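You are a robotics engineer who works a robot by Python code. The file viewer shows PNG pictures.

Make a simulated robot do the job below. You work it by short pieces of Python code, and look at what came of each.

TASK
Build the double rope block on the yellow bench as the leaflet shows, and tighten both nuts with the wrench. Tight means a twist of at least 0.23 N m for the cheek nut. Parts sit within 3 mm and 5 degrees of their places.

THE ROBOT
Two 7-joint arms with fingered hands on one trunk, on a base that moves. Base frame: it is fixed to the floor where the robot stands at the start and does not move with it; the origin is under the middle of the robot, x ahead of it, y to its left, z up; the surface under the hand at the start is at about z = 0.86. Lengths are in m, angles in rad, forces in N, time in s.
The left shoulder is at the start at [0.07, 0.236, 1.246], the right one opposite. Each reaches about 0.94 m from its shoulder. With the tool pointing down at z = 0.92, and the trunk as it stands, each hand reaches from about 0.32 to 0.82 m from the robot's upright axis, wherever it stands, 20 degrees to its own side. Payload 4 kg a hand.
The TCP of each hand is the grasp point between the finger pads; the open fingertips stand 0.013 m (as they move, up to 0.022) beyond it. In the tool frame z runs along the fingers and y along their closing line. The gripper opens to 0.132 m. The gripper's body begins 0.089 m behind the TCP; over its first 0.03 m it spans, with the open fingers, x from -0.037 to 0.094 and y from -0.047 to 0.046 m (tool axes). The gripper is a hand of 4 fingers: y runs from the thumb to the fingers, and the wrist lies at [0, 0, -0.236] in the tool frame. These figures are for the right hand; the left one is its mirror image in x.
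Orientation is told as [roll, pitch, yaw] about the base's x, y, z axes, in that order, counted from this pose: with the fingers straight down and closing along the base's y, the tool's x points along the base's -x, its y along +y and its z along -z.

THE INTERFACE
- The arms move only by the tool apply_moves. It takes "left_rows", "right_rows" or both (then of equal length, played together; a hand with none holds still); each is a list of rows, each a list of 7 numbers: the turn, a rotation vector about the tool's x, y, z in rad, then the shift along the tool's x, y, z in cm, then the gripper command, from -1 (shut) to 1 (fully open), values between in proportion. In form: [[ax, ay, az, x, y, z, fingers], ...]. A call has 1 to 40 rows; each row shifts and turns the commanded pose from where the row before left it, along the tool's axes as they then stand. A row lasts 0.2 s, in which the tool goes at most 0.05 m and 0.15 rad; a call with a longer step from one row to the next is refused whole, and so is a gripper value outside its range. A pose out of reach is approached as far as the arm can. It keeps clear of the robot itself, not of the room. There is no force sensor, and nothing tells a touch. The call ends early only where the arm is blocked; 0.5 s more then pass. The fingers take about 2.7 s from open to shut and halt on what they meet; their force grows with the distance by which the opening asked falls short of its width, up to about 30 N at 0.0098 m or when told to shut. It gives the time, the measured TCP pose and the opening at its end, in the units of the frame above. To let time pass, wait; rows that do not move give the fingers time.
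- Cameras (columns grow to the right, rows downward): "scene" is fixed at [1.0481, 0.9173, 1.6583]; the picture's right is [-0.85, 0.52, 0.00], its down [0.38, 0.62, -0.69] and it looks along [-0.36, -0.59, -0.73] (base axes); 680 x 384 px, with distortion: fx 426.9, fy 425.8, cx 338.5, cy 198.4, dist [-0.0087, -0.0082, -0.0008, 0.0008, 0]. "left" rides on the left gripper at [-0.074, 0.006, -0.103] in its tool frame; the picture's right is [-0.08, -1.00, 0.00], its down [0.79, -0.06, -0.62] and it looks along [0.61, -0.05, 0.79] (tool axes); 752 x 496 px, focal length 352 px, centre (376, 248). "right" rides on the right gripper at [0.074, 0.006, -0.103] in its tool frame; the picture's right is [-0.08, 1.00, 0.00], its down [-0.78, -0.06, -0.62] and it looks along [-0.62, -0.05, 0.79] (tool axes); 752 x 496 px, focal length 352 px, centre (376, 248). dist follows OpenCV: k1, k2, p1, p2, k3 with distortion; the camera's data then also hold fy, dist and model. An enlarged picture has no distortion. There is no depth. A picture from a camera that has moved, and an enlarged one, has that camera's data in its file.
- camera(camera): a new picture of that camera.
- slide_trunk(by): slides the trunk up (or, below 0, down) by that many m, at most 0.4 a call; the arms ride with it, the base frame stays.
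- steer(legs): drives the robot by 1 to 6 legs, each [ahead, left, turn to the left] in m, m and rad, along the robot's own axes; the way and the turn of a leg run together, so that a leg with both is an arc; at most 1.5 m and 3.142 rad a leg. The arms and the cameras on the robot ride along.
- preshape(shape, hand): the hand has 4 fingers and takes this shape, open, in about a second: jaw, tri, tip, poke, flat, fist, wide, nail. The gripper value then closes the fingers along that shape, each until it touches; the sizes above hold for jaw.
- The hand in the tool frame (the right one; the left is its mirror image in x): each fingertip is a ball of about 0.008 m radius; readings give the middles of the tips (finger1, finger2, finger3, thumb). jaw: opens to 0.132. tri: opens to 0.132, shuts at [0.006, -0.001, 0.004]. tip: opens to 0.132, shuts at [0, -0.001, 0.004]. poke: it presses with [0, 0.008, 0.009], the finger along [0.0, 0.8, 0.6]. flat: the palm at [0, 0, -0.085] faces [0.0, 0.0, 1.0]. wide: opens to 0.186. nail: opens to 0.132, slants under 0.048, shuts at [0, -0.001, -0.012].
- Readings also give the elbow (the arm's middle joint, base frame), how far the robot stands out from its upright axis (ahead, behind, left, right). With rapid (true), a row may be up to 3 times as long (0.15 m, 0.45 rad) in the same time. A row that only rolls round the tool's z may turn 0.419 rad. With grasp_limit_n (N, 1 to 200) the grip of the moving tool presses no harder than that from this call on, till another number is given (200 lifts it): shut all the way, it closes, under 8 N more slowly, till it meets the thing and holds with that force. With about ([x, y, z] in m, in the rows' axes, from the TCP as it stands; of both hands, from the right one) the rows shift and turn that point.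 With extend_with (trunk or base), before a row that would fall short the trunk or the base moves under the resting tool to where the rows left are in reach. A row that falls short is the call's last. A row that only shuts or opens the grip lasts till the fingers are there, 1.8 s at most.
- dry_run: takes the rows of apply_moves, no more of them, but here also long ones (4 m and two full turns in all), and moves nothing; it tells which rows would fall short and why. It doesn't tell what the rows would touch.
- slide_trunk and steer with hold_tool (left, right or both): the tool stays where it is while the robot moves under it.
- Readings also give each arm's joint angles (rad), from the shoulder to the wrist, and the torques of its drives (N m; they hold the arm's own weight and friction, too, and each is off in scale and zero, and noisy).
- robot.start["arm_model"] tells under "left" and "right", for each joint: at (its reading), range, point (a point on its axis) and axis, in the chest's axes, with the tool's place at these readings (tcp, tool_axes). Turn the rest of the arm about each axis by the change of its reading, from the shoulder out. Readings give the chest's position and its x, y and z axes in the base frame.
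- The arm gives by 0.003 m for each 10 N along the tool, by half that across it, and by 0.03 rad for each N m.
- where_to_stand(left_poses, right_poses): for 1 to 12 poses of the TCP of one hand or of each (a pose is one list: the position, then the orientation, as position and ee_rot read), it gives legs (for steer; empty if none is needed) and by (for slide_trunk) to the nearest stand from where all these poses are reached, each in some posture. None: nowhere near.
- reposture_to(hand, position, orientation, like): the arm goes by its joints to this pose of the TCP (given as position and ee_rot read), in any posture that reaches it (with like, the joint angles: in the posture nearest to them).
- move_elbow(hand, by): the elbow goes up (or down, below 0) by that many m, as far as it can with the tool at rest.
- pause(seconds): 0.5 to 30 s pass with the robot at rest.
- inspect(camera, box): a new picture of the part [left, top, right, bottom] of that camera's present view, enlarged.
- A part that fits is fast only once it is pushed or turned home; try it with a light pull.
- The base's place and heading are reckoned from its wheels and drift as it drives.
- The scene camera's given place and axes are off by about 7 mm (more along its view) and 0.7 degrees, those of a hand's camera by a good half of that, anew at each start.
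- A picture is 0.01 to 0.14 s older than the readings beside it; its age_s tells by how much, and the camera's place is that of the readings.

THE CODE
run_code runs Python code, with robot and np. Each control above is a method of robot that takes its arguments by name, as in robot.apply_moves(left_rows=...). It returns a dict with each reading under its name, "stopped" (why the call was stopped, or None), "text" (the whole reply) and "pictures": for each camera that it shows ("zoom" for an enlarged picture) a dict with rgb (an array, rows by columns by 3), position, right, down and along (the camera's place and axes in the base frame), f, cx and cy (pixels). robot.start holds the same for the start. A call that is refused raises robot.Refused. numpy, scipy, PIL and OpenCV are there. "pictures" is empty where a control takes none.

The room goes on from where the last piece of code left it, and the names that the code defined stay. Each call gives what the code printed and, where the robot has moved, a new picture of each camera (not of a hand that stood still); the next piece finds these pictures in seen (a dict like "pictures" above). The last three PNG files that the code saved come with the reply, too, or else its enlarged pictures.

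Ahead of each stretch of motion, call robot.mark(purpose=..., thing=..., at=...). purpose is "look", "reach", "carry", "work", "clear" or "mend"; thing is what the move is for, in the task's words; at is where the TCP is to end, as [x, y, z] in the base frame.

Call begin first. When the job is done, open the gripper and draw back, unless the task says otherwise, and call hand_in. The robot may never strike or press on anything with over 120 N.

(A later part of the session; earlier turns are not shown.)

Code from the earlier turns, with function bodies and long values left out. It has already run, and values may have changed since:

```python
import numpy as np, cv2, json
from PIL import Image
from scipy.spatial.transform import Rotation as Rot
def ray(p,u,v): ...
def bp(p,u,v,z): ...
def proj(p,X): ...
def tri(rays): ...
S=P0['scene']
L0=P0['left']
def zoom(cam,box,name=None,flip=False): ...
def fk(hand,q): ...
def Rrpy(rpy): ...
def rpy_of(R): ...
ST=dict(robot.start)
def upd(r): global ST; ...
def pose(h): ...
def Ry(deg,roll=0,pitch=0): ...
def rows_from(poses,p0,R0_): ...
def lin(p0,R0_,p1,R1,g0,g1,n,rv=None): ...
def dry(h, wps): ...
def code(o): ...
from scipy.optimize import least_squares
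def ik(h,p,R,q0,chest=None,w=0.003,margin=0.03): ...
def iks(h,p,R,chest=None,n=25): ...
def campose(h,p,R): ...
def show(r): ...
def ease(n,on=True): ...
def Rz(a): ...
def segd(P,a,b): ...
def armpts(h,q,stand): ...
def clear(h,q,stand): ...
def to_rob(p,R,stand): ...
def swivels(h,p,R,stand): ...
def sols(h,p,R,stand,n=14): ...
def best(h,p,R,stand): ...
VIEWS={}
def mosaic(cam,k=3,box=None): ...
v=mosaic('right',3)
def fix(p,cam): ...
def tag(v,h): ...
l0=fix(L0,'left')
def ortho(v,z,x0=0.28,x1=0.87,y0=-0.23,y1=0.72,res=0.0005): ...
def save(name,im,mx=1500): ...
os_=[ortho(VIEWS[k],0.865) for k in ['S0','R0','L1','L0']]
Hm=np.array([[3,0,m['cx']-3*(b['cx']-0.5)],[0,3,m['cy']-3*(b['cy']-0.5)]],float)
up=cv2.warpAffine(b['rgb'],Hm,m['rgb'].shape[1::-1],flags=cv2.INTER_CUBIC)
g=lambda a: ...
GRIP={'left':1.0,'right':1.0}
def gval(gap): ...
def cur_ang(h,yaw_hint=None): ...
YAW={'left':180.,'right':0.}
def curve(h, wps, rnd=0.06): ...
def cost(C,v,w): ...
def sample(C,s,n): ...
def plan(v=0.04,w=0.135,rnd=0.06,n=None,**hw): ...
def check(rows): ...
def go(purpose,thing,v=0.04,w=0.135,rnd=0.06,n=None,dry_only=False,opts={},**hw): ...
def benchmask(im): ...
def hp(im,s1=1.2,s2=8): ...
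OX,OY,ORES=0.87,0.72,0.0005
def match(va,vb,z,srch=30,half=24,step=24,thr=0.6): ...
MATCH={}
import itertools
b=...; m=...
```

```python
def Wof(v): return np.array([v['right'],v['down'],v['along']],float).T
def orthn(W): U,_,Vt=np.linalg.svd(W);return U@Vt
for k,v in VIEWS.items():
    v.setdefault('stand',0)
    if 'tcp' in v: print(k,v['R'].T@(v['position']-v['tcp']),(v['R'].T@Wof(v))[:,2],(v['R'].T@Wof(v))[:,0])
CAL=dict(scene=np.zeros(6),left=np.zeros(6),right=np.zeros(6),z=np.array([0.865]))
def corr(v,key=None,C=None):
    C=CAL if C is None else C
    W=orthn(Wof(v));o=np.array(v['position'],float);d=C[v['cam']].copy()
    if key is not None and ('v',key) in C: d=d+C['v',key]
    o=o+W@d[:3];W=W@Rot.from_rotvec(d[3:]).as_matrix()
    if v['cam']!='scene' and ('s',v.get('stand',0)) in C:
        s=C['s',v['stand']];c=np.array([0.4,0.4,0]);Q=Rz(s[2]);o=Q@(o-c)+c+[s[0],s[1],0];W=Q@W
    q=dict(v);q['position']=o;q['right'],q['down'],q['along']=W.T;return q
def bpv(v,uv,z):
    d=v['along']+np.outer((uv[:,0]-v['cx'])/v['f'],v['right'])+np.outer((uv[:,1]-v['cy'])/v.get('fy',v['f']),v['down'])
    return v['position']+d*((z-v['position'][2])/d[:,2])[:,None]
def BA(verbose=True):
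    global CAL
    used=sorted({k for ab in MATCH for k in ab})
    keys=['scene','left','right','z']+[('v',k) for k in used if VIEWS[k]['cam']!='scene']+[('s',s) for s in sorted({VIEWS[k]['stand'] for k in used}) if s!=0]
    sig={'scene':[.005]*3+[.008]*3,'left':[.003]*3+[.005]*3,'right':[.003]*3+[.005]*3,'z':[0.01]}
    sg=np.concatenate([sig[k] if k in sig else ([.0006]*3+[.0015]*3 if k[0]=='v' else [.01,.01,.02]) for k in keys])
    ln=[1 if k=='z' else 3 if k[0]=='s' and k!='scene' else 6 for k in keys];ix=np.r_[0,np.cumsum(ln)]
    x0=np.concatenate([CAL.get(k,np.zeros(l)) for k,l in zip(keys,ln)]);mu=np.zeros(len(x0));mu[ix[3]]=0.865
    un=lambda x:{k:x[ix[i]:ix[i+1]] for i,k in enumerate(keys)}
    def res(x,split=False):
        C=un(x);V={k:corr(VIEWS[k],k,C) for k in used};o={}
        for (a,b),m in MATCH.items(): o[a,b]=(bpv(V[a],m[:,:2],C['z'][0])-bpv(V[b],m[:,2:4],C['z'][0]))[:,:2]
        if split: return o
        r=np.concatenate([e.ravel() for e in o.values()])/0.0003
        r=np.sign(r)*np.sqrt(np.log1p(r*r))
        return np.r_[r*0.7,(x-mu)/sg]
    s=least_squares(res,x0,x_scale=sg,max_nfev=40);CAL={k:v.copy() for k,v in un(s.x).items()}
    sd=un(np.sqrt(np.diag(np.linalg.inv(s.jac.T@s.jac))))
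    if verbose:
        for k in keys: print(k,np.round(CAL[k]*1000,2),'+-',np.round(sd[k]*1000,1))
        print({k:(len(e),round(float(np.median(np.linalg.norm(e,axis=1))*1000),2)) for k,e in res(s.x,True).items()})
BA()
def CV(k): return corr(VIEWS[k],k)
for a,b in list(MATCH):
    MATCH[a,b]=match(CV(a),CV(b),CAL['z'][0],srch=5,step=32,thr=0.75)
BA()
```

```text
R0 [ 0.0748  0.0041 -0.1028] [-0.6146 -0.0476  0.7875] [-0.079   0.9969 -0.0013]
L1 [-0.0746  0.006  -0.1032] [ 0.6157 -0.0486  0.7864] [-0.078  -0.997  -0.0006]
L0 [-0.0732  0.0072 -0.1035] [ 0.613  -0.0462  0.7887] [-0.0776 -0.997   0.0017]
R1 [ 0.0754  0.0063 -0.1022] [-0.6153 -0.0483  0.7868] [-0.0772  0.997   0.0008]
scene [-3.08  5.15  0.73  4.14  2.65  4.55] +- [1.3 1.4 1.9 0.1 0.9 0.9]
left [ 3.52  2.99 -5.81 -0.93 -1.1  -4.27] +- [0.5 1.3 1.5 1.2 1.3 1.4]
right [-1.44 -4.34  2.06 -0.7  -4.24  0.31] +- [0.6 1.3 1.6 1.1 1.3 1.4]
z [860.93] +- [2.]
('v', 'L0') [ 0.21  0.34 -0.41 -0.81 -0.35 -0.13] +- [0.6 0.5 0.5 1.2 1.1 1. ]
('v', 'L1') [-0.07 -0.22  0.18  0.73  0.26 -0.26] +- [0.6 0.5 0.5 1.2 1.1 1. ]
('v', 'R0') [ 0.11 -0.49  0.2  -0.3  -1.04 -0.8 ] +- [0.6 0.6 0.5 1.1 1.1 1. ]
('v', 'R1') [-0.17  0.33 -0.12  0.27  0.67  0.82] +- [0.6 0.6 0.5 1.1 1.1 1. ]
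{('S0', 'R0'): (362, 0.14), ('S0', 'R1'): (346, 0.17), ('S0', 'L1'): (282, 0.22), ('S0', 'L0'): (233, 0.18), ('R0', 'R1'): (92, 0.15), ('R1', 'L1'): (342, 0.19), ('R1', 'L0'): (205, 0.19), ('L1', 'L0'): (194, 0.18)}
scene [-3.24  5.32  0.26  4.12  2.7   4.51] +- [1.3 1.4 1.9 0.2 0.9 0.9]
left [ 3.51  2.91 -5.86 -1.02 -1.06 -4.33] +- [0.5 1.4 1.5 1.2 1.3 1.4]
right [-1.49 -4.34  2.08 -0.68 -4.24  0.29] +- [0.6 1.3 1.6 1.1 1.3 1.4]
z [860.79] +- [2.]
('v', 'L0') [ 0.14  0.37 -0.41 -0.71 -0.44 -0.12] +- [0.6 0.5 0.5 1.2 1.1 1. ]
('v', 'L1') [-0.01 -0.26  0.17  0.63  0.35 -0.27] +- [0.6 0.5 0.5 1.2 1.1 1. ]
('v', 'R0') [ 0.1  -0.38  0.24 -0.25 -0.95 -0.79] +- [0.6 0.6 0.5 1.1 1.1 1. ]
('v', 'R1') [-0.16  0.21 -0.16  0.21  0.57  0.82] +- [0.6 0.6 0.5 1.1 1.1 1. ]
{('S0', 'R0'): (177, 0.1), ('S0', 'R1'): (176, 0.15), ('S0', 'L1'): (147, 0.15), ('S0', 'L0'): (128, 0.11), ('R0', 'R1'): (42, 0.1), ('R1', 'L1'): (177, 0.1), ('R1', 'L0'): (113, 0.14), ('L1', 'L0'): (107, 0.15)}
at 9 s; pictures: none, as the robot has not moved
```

```python
from scipy.ndimage import map_coordinates,gaussian_filter1d
def circ(c,r,n=72,a0=0,a1=360,R=None):
    a=np.radians(np.linspace(a0,a1,n,endpoint=(a1-a0)<360));P=np.stack([np.cos(a),np.sin(a),0*a],1);T=np.stack([-np.sin(a),np.cos(a),0*a],1)
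    if R is not None: P=P@R.T;T=T@R.T
    return np.array(c)+r*P,T
def bear(v,c): d=v['position']-np.array(c);return np.degrees(np.arctan2(d[1],d[0]))
def sil(v,c,r,z0,z1,n=14,sides=(1,-1)):
    d=v['position'][:2]-np.array(c[:2]);D=np.linalg.norm(d);b=np.arctan2(d[1],d[0]);al=np.arccos(min(1,r/D));P=[]
    for s in sides:
        for z in np.linspace(z0,z1,n): P.append([c[0]+r*np.cos(b+s*al),c[1]+r*np.sin(b+s*al),z])
    return np.array(P),np.tile([0,0,1.],(len(P),1))
def line(a,b,n=12):
    a,b=np.array(a,float),np.array(b,float);return a+np.outer(np.linspace(0,1,n),b-a),np.tile((b-a)/np.linalg.norm(b-a),(n,1))
def cat(L): return np.vstack([a for a,b in L]),np.vstack([b for a,b in L])
def edges(v,P,T,srch):
    uv=proj(v,P);t=proj(v,P+1e-4*T)-uv;t/=np.linalg.norm(t,axis=1)[:,None];n=np.stack([t[:,1],-t[:,0]],1)
    px=v['f']/np.mean((P-v['position'])@v['along']);S_=max(2.0,srch*px);s=np.arange(-S_-3,S_+3.01,0.25)
    if '_f' not in v: v['_f']=np.sqrt(v['rgb'].astype(np.float32)+4)
    pr=0
    for o in (-2,-1,0,1,2):
        q=uv[:,None,:]+s[None,:,None]*n[:,None,:]+o*t[:,None,:]
        pr=pr+np.stack([map_coordinates(v['_f'][...,c],[q[...,1],q[...,0]],order=1,mode='nearest') for c in range(3)],-1)/5
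    g=np.linalg.norm(gaussian_filter1d(pr,4,axis=1,order=1),axis=2)*4
    gg=g*np.exp(-0.5*(s/S_)**2);gg[:,np.abs(s)>S_]=0;i=gg.argmax(1)
    for _ in range(4):
        ar=np.arange(len(i));i=np.clip(i+np.where(g[ar,np.minimum(i+1,len(s)-1)]>g[ar,i],1,np.where(g[ar,np.maximum(i-1,0)]>g[ar,i],-1,0)),0,len(s)-1)
    H,W=v['rgb'].shape[:2];e=uv+s[i][:,None]*n
    ok=(g[np.arange(len(i)),i]>0.12)&(np.abs(s[i])<S_)&(e[:,0]>3)&(e[:,0]<W-3)&(e[:,1]>3)&(e[:,1]<H-3)
    return e,n,ok,px
def fit(model,x0,views,srch=(0.002,0.001,0.0005,0.0004),prior=None,name=None,pad=40):
    x=np.array(x0,float);x0=x.copy();sg=np.full(len(x),0.02) if prior is None else np.array(prior,float)
    for sr in srch:
        E=[edges(v,*model(x,v),sr) for v in views]
        def f(x): return np.r_[np.concatenate([(((proj(v,model(x,v)[0])-e)*n).sum(1)/px)[ok] for v,(e,n,ok,px) in zip(views,E)])/(sr/5),(x-x0)/sg]
        s=least_squares(f,x,loss='cauchy',x_scale=1e-3);x=s.x
    r=s.fun[:-len(x)]*sr/5
    info='n=%d/%d med=%.3fmm in=%.2f'%(len(r),sum(len(e[0]) for e in E),np.median(np.abs(r))*1e3,np.mean(np.abs(r)<0.0002))
    if name: draw(name,[(v,model(x,v)[0]) for v in views],pad)
    return x,info
def draw(name,L,pad=40,size=700):
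    ims=[]
    for v,P in L:
        uv=proj(v,P);H,W=v['rgb'].shape[:2]
        lo=np.maximum(0,uv.min(0)-pad).astype(int);hi=np.minimum([W,H],uv.max(0)+pad).astype(int)
        if (hi<=lo).any(): continue
        im=v['rgb'][lo[1]:hi[1],lo[0]:hi[0]];k=size/max(im.shape[:2]);im=cv2.resize(im,None,fx=k,fy=k,interpolation=cv2.INTER_CUBIC if k>1 else cv2.INTER_AREA)
        for u in (uv-lo+0.5)*k-0.5: cv2.circle(im,(int(u[0]*16),int(u[1]*16)),20,(0,255,0),-1,cv2.LINE_AA,4)
        c=np.zeros((size,im.shape[1]+4,3),np.uint8);c[:im.shape[0],:im.shape[1]]=im;ims.append(c)
    save(name,np.hstack(ims),2100)
ZB=float(CAL['z'][0]);vS,vR1,vR0,vL1=CV('S0'),CV('R1'),CV('R0'),CV('L1')
def m_sheave(x,v):
    c=[x[0],x[1],ZB+x[2]];b=bear(v,c)
    return cat([circ(c,x[3]),circ(c,x[4],36),circ([x[0],x[1],ZB],x[3],20,b-35,b+35)])
c=bp(vR1,392*3,139*3,ZB+0.02);print(c,bp(vS,*proj(vS,c),ZB+0.02))
x,i=fit(m_sheave,[c[0],c[1],0.02,0.036,0.011],[vR1,vS],name='a.png');print(x*1000,i);SHR=x
def m_sp(x,v):
    c=[x[0],x[1],ZB+x[2]];b=bear(v,c)
    return cat([circ(c,x[3],36),circ(c,x[4],24),circ([x[0],x[1],ZB],x[3],14,b-70,b+70),sil(v,c,x[3],ZB+0.002,c[2]-0.002,8)])
for nm,uv,f in [('sp3',(344.2*3,303.5*3),'b.png'),('sp4',(361.5*3,366*3),'c.png')]:
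    c=bp(vR1,*uv,ZB+0.021)
    x,i=fit(m_sp,[c[0],c[1],0.021,0.009,0.0055],[vR1],name=f);print(nm,x*1000,i);globals()[nm.upper()]=x
```

```text
[ 0.3957 -0.0495  0.8808] [ 0.3957 -0.0495  0.8808]
[395.9063 -48.1959  17.5028  38.0668  11.9019] n=213/256 med=0.035mm in=0.74
sp3 [468.2546  81.2666  19.4438   9.7526   5.5995] n=86/90 med=0.078mm in=0.83
sp4 [479.2155 173.9754  19.3492   9.7361   5.5228] n=87/90 med=0.073mm in=0.93
at 9 s; pictures: a.png, b.png, c.png
```

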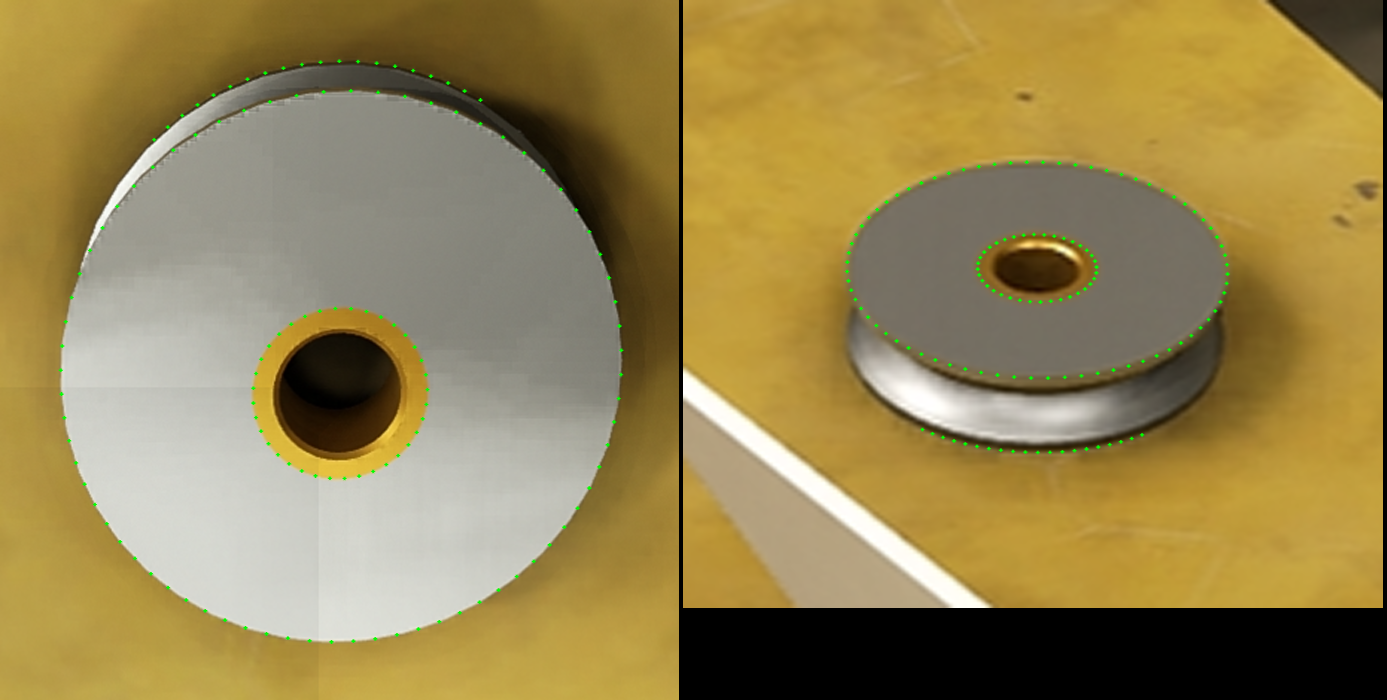

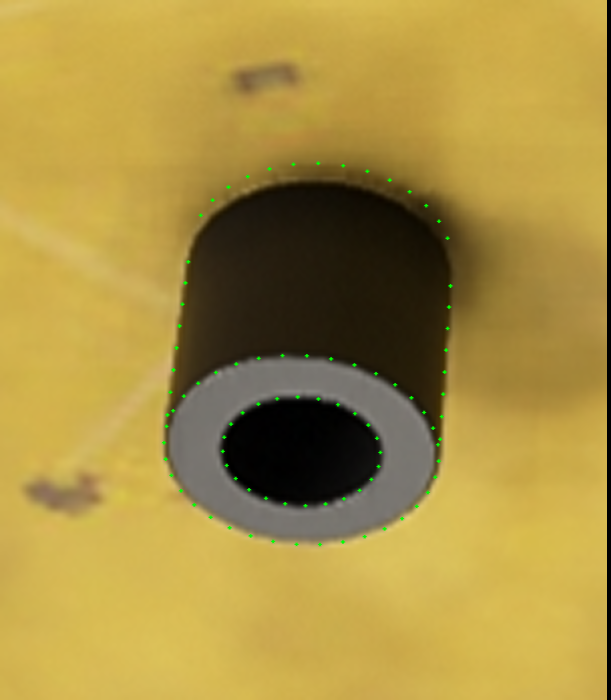

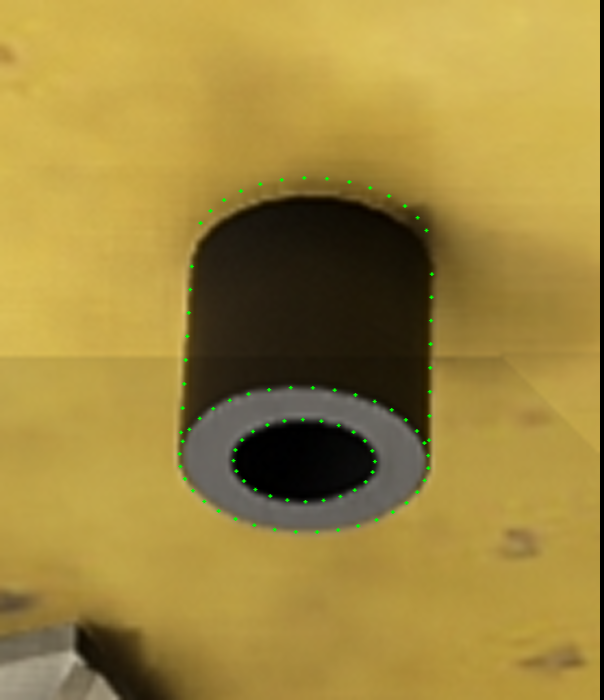

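```python
for nm,uv in [('sp3',(344.2*3,303.5*3)),('sp4',(361.5*3,366*3))]:
    c=bp(vR1,*uv,ZB+0.0178)
    x,i=fit(m_sp,[c[0],c[1],0.0178,0.0097,0.0055],[vR1],srch=(0.001,0.0005,0.0004));print(nm,x*1000,i);globals()[nm.upper()]=x
vL0=CV('L0')
def m_pins(x,v):
    cx,cy,th,half,hs,ha,rs,ra,rts,rta=x;L=[]
    for k in (-1,0,1):
        c=[cx+k*half*np.sin(-th*10),cy+k*half*np.cos(th*10),ZB+(hs if k else ha)]
        L+=[circ(c,rts if k else rta,20),sil(v,c,rs if k else ra,ZB+0.012,ZB+0.045,10)]
    return cat(L)
for a,b in [((328.5,165.5),(456.2,168)),((375.6,166.3),(470.3,183)),((423.7,173.5),(487.6,195.7))]:
    print(tri([ray(vL1,(a[0])*3,(a[1])*3),ray(corr(fix(S,'scene')),*b)]))
zS=corr(fix(zoom('scene',[430,160,505,222]),'scene'));zL=corr(fix(zoom('left',[315,100,440,183]),'left'),'L1')
Image.fromarray(zS['rgb']).save('a.png');Image.fromarray(zL['rgb']).save('b.png')
def ball_sil(v,c,r,n=40):
    d=np.array(c)-v['position'];D=np.linalg.norm(d);d/=D;e1=np.cross(d,[0,0,1.]);e1/=np.linalg.norm(e1);e2=np.cross(d,e1)
    return circ(np.array(c)-d*r*r/D,r*np.sqrt(1-r*r/D/D),n,R=np.array([e1,e2,d]).T)
vf=corr(mosaic('right',3,[150,100,700,380]),'R1')
p,R=pose('right');tips=[p+R@t for t in ST['right_fingertips']];print(ST['right_fingertips'])
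draw('c.png',[(vf,np.vstack([ball_sil(vf,t,0.008)[0] for t in tips]))],size=1500)
```

```text
sp3 [468.9749  83.0883  17.6362   9.8469   5.6485] n=90/90 med=0.069mm in=0.89
sp4 [479.9799 176.4372  17.6625   9.8078   5.5484] n=90/90 med=0.084mm in=0.96
(array([0.3793, 0.3957, 0.9241]), [0.000309061195106561, 0.000309061195106461])
(array([0.3805, 0.4496, 0.9164]), [0.00043078948962319355, 0.00043078948962320927])
(array([0.3815, 0.5064, 0.9221]), [0.0009323660760089584, 0.0009323660760090325])
[[0.0228, 0.0612, 0.0053], [0.0001, 0.0606, 0.0051], [-0.023, 0.0613, 0.0054], [0.0003, -0.0606, 0.004]]
at 9 s; pictures: a.png, b.png, c.png
```

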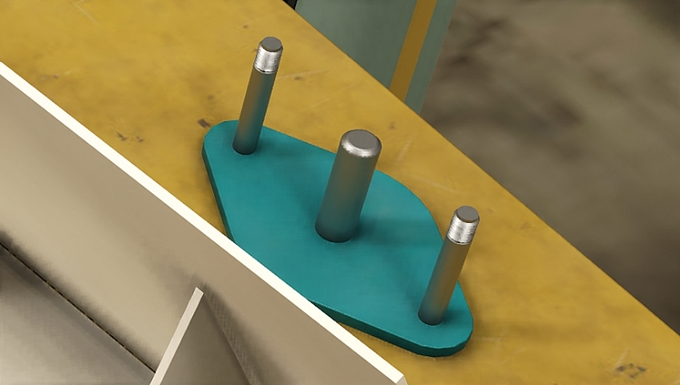

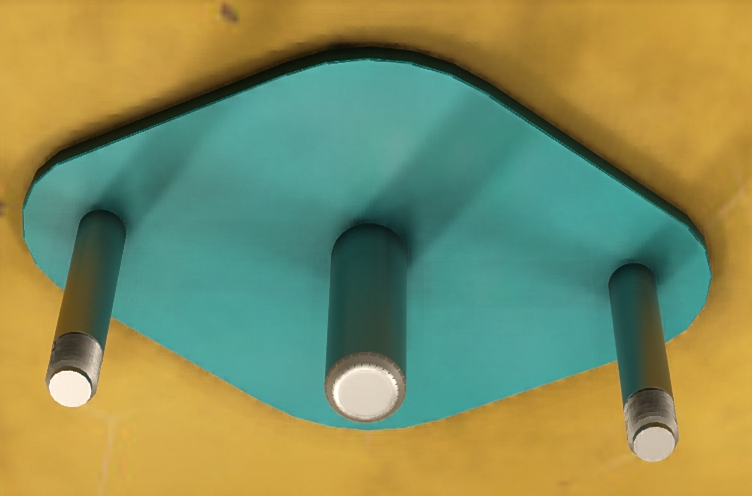

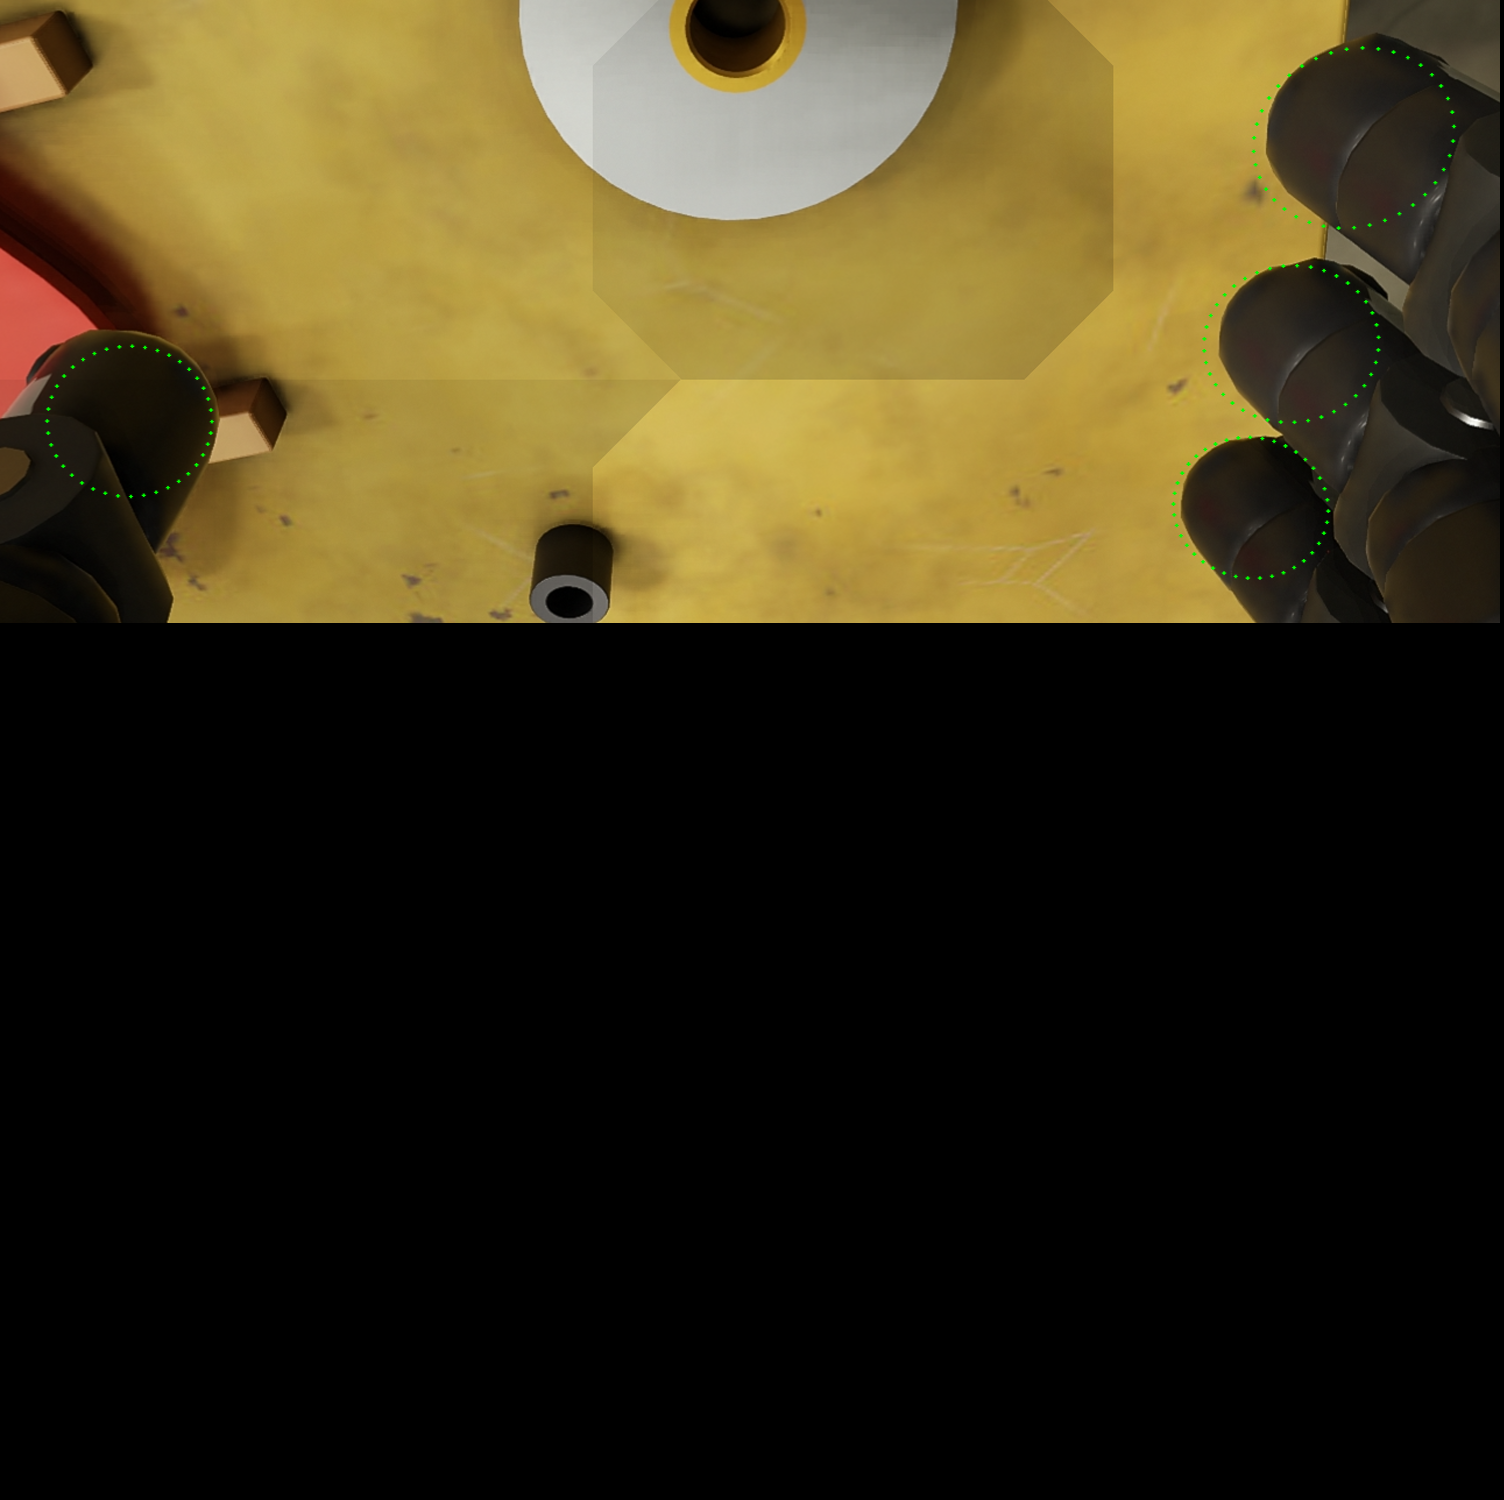

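```python
def draw(name,L,pad=40,size=700):
    ims=[]
    for v,P in L:
        uv=proj(v,P);H,W=v['rgb'].shape[:2]
        lo=np.maximum(0,uv.min(0)-pad).astype(int);hi=np.minimum([W,H],uv.max(0)+pad).astype(int)
        if (hi<=lo).any(): continue
        im=v['rgb'][lo[1]:hi[1],lo[0]:hi[0]];k=size/max(im.shape[:2]);im=cv2.resize(im,None,fx=k,fy=k,interpolation=cv2.INTER_CUBIC if k>1 else cv2.INTER_AREA)
        for u in (uv-lo+0.5)*k-0.5: cv2.circle(im,(int(u[0]*16),int(u[1]*16)),20,(0,255,0),-1,cv2.LINE_AA,4)
        ims.append(im)
    Hh=max(i.shape[0] for i in ims)
    save(name,np.hstack([np.pad(i,((0,Hh-i.shape[0]),(0,4),(0,0))) for i in ims]),2100)
for a,b in [((70,388),(271,44)),((364,392),(361,138)),((654,442),(467,213))]:
    print(tri([ray(zL,*a),ray(zS,*b)]))
x,i=fit(m_pins,[0.3805,0.451,-0.002,0.0548,0.063,0.056,0.005,0.008,0.004,0.0062],[zL,zS],srch=(0.001,0.0007,0.0005),name='a.png');print(x*1000,i);PIN=x
def plate_outline(c,th,half,r1,r2,n=10):
    # th: turn about z of the long axis (from +y)
    al=np.degrees(np.arcsin((r1-r2)/half));Q=Rz(th);L=[]
    L+=[circ([0,0,0],r1,n,-al,al),circ([0,0,0],r1,n,180-al,180+al),circ([0,half,0],r2,n,al,180-al),circ([0,-half,0],r2,n,180+al,360-al)]
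    a=np.radians(al)
    for sx in(1,-1):
        for sy in(1,-1): L.append(line([sx*r1*np.cos(a),sy*r1*np.sin(a),0],[sx*r2*np.cos(a),sy*(half+r2*np.sin(a)),0],n))
    P,T=cat(L);return P@Q.T+c,T@Q.T
def m_plate(x,v):
    cx,cy,h,th,half,r1,r2,ra,rs=x;c=np.array([cx,cy,ZB+h]);u=Rz(th*10)@[0,half,0]
    return cat([plate_outline(c,th*10,half,r1,r2),circ(c,ra,24),circ(c+u,rs,20),circ(c-u,rs,20)])
for nm,uv,f in [('red',[(254,134),(313,129),(374,127)],'b.png'),('teal',[(269,233),(318.5,231),(368.5,228.5)],'c.png')]:
    Ps=[bp(vR0,u*3+1,v*3+1,ZB+0.02) for u,v in uv];d=Ps[2]-Ps[0]
    x,i=fit(m_plate,[Ps[1][0],Ps[1][1],0.02,np.arctan2(-d[0],d[1])/10,0.0548,0.041,0.016,0.0085,0.0056],[vR0,vS],name=f);print(nm,x*1000,i);globals()[nm.upper()]=x
```

```text
(array([0.3778, 0.3931, 0.9256]), [6.51526498830206e-06, 6.515264988406076e-06])
(array([0.3786, 0.4487, 0.9183]), [0.00029206733337471983, 0.00029206733337454956])
(array([0.38  , 0.5052, 0.9257]), [0.0001682577651046152, 0.00016825776510455228])
[379.9884 449.8257  -2.0448  55.7787  63.7099  55.6399   4.9365   7.9208   4.0313   6.5248] n=159/240 med=0.085mm in=0.75
red [579.9094 -14.2957  18.7131  -2.0734  56.0762  42.8004  16.7018   8.6353   5.623 ] n=283/288 med=0.113mm in=0.82
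code25:18: RuntimeWarning: invalid value encountered in arcsin
  al=np.degrees(np.arcsin((r1-r2)/half));Q=Rz(th);L=[]
teal [692.615  -30.043   19.6423  -2.0579  56.0757  42.8437  16.6726   8.517    5.584 ] n=287/288 med=0.077mm in=0.90
at 9 s; pictures: a.png, b.png, c.png
```

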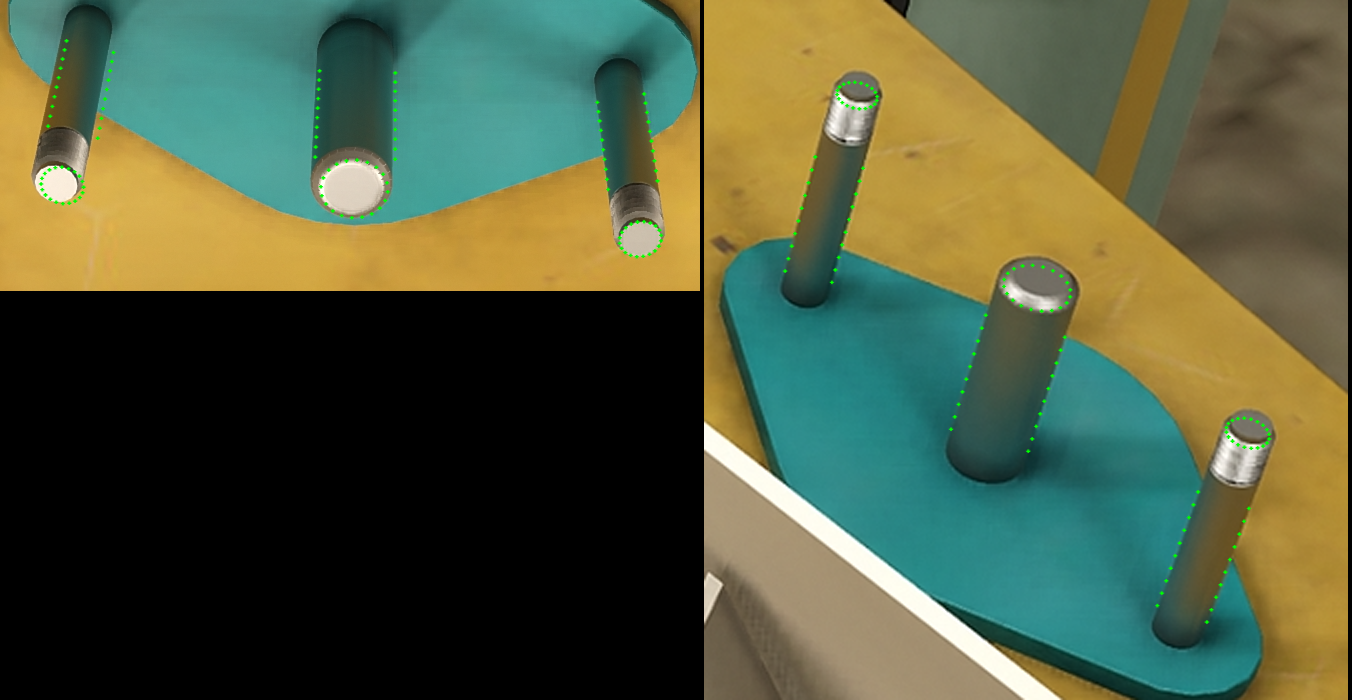

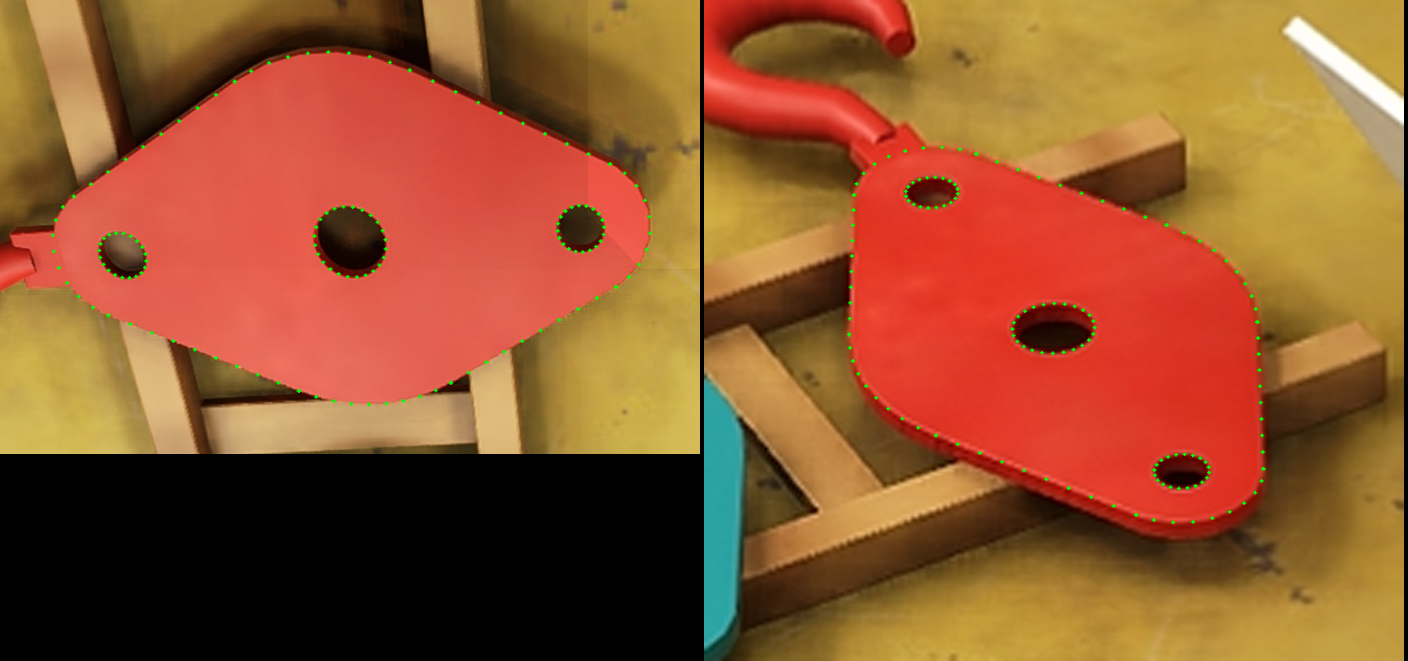

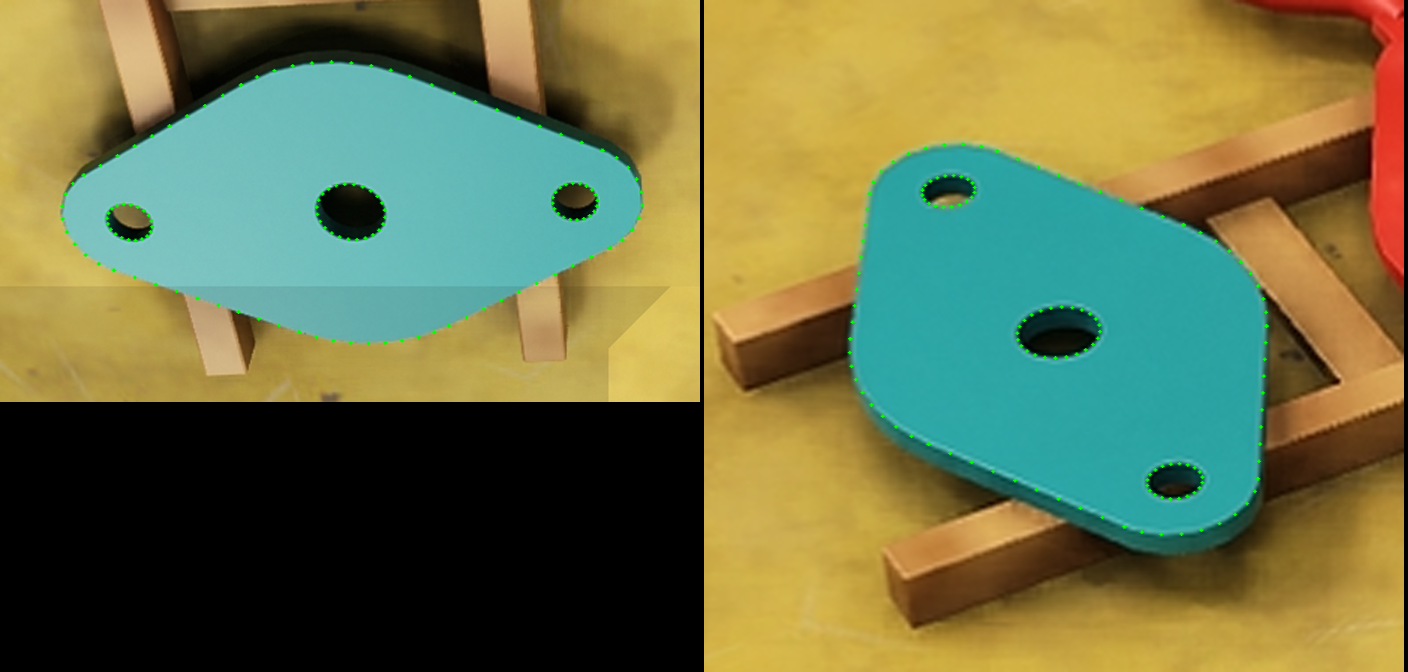

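```python
x,i=fit(m_pins,[0.3788,0.4491,-0.00196,0.05607,0.0649,0.0575,0.005,0.008,0.0038,0.0058],[zL,zS],srch=(0.0005,0.0004),name='a.png');print(x*1000,i);PIN=x
z1=corr(fix(zoom('scene',[255,100,335,160]),'scene'));save('b.png',cv2.resize(z1['rgb'],None,fx=2,fy=2,interpolation=cv2.INTER_CUBIC))
z2=corr(fix(zoom('right',[0,120,200,300]),'right'),'R1');save('c.png',z2['rgb'])
```

```text
[378.8531 449.1368  -2.2779  56.0899  65.3072  57.6302   4.9253   7.9362   3.9869   5.886 ] n=218/240 med=0.017mm in=0.90
at 9 s; pictures: a.png, b.png, c.png
```

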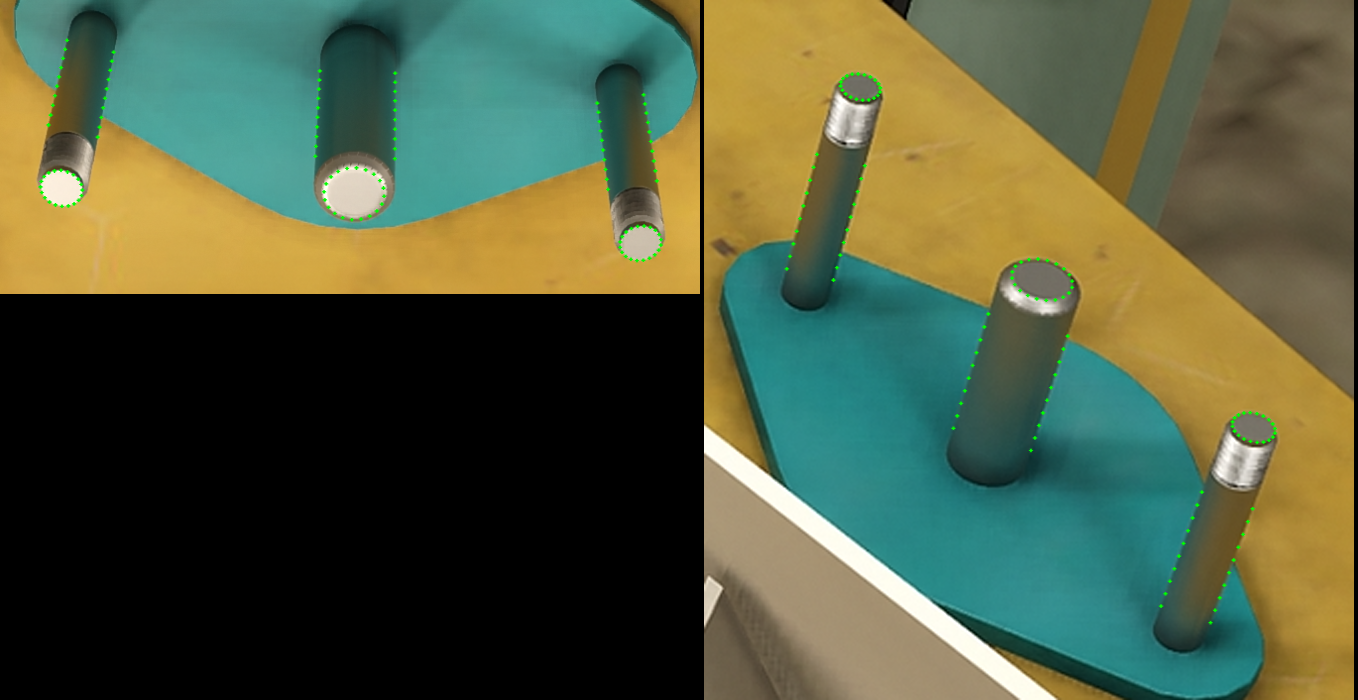

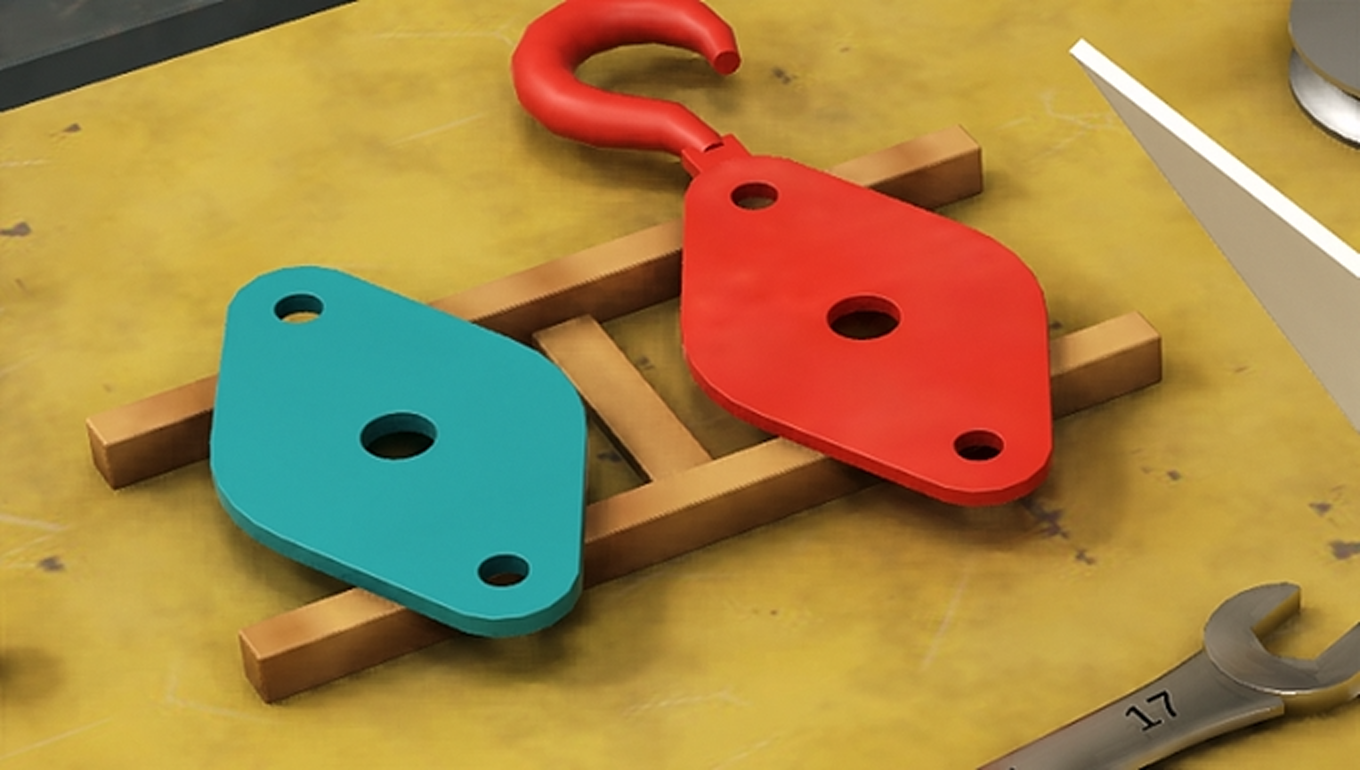

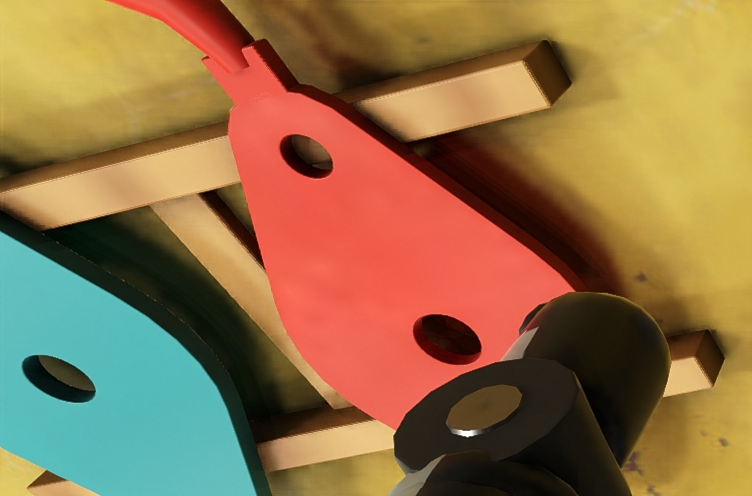

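```python
def mount(h):
    s=1 if h=='right' else -1
    al=np.array([-0.6150*s,-0.0482,0.7871]);rt=np.array([-0.0781,0.9969*s,0]);al/=np.linalg.norm(al);rt-=al*(rt@al);rt/=np.linalg.norm(rt)
    return np.array([0.074*s,0.006,-0.103]),np.array([rt,np.cross(al,rt),al]).T
def truemount(h):
    t,M=mount(h);d=CAL[h];return t+M@d[:3],M@Rot.from_rotvec(d[3:]).as_matrix()
def toolpose(v):
    t,M=truemount(v['cam']);R=Wof(v)@M.T;return v['position']-R@t,R
for k in ['R0','R1','L0','L1']:
    p,R=toolpose(CV(k));print(k,p,VIEWS[k]['tcp'],np.degrees(rpy_of(R)),np.degrees(rpy_of(VIEWS[k]['R'])))
off=np.array(ST['right_position'])-toolpose(CV('R1'))[0]
tg=np.array([SHR[0],SHR[1],ZB+0.016])+off*[1,1,0.5]
r=go('reach','sheave',v=0.025,right=[(tg+[0,0,0.05],80,gval(0.096)),(tg,80,gval(0.096))])
```

```text
R0 [0.5454 0.0492 1.1044] [0.5464 0.0511 1.1051] [-0.1105  0.1339  0.0114] [-0.1146  0.1146  0.0573]
R1 [ 0.4022 -0.0542  0.9898] [ 0.4026 -0.0529  0.9903] [ 0.0056  0.0969 80.022 ] [-0.      0.1146 79.9849]
L0 [0.3461 0.4414 1.1317] [0.3468 0.4401 1.1308] [-0.0374  0.0119 -0.0421] [-0.1719  0.1146  0.    ]
L1 [0.2417 0.4394 1.1721] [0.2424 0.4394 1.1722] [  0.0179   7.8655 179.9254] [  0.0573   7.8495 179.9087]
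7 rows: every row is in reach
left [0.2428 0.4394 1.172 ] [  0.     7.79 179.91] gap 0.1317 q [0.82, 2.438, -0.312, 2.447, -1.323, 0.805, 0.538] elb [-0.0986, 0.4665, 1.4393]
right [ 0.3965 -0.0475  0.8753] [ 0.11 -0.23 79.98] gap 0.0956 q [1.986, 0.176, -2.232, 2.101, -0.873, 0.082, 0.419] elb [0.3908, -0.2718, 1.3667]
t 11.4 stopped None chest [0.0023, 0.0006, 1.2463] base [-0.0018, -0.0008, 0.003]
at 11 s; pictures: scene, right
```

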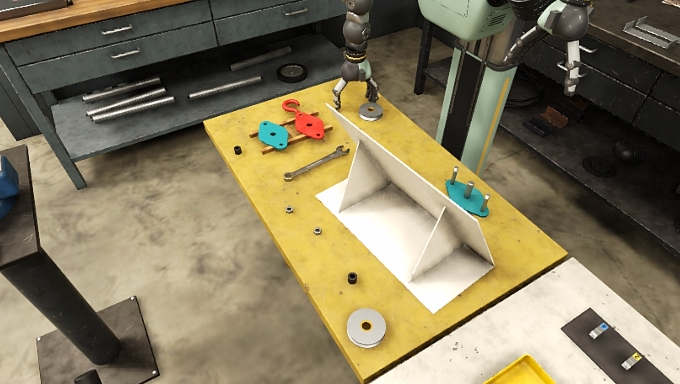

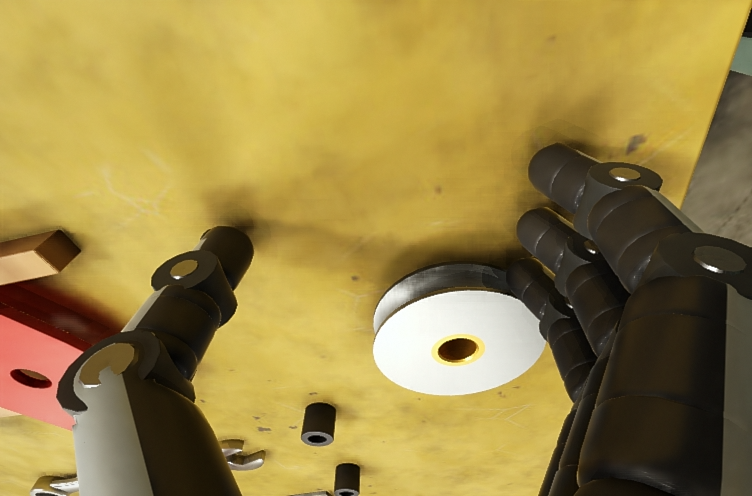

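```python
print(r['text'])
VIEWS['R2']=tag(mosaic('right',3,[100,0,720,496]),'right')
z1=corr(fix(zoom('scene',[315,65,415,135]),'scene'));save('b.png',cv2.resize(z1['rgb'],None,fx=2,fy=2,interpolation=cv2.INTER_CUBIC))
v=CV('R2');c=bp(v,(458.5-100)*3,350*3,ZB+0.0175);print(c)
x,i=fit(m_sheave,[c[0],c[1],0.0175,0.038,0.0119],[v],name='a.png',prior=[.02,.02,.002,1e-5,1e-5]);print(x*1000,i,SHR*1000)
ST_keep=dict(ST);ST['right_position']=[0.4026,-0.0529,0.9903];ST['right_ee_rot']=list(np.radians([0,0.11,79.98]));g_=GRIP['right'];GRIP['right']=gval(0.105)
rows,ends=plan(0.025,0.135,0.06,None,right=[(tg+[0,0,0.05],80,gval(0.096)),(tg,80,gval(0.096))]);ST.update(ST_keep);GRIP['right']=g_
print(np.array(rows['right_rows']));print(ends['right'])
```

```text
t: 11.4
left_position: [0.2428, 0.4394, 1.172]
left_ee_rot: [0.0, 0.136, 3.14]
left_finger_gap: 0.1317
left_shape: jaw
left_fingertips: [[-0.0232, 0.0741, 0.0055], [0.0009, 0.0744, 0.0053], [0.0229, 0.0739, 0.0046], [0.0, -0.0763, 0.0039]]
left_joint angles: [0.82, 2.438, -0.312, 2.447, -1.323, 0.805, 0.538]
left_joint torques: [-1.52, 9.0, 4.68, -7.53, 0.19, 0.03, 0.02]
left_elbow: [-0.0986, 0.4665, 1.4393]
right_position: [0.3965, -0.0475, 0.8753]
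right_ee_rot: [0.002, -0.004, 1.396]
right_finger_gap: 0.0956
right_shape: jaw
right_fingertips: [[0.0236, 0.0565, 0.0047], [0.0001, 0.056, 0.0055], [-0.0229, 0.0562, 0.0048], [0.0006, -0.0569, 0.0034]]
right_joint angles: [1.986, 0.176, -2.232, 2.101, -0.873, 0.082, 0.419]
right_joint torques: [17.6, 0.51, 7.62, 3.53, 0.07, -0.2, -0.17]
right_elbow: [0.3908, -0.2718, 1.3667]
right joints allow a turn about the tool's z of: [2.618, -3.491]
trunk travel left (down, up): [-0.725, 0.215]
robot x, y, heading: [-0.0018, -0.0008, 0.003]
stands out: [0.476, 0.288, 0.551, 0.349]
chest position: [0.0023, 0.0006, 1.2463]
chest axes: [[1.0, 0.0, -0.0021], [0.0, 1.0, -0.0013], [0.0021, 0.0013, 1.0]]
[0.3758 0.0184 0.8783]
[376.082   18.7287  17.6609  38.3088  12.0026] n=124/128 med=0.012mm in=0.98 [395.9063 -48.1959  17.5028  38.0668  11.9019]
[[ 0.     -0.0003 -0.     -0.0696  0.1015  0.8906  0.5717]
 [ 0.     -0.0005 -0.0001 -0.1307  0.1913  1.679   0.5355]
 [ 0.     -0.0006 -0.0001 -0.1476  0.2171  2.0465  0.4945]
 [ 0.     -0.0004 -0.0001 -0.1019  0.1505  2.0551  0.466 ]
 [ 0.     -0.0002 -0.     -0.0404  0.0599  2.0617  0.4547]
 [ 0.     -0.     -0.     -0.0004  0.0006  1.6949  0.4545]
 [ 0.      0.      0.      0.      0.      0.899   0.4545]]
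[[ 0.4017 -0.0521  0.9814  0.      0.0945 79.9828  0.5717]
 [ 0.4001 -0.0505  0.9646  0.      0.0653 79.9881  0.5355]
 [ 0.3982 -0.0487  0.9441  0.      0.0322 79.9941  0.4945]
 [ 0.3969 -0.0474  0.9236  0.      0.0092 79.9983  0.466 ]
 [ 0.3963 -0.0469  0.903   0.      0.0001 80.      0.4547]
 [ 0.3963 -0.0469  0.886   0.      0.     80.      0.4545]
 [ 0.3963 -0.0469  0.877   0.      0.     80.      0.4545]]
at 11 s; pictures: b.png, a.png
```

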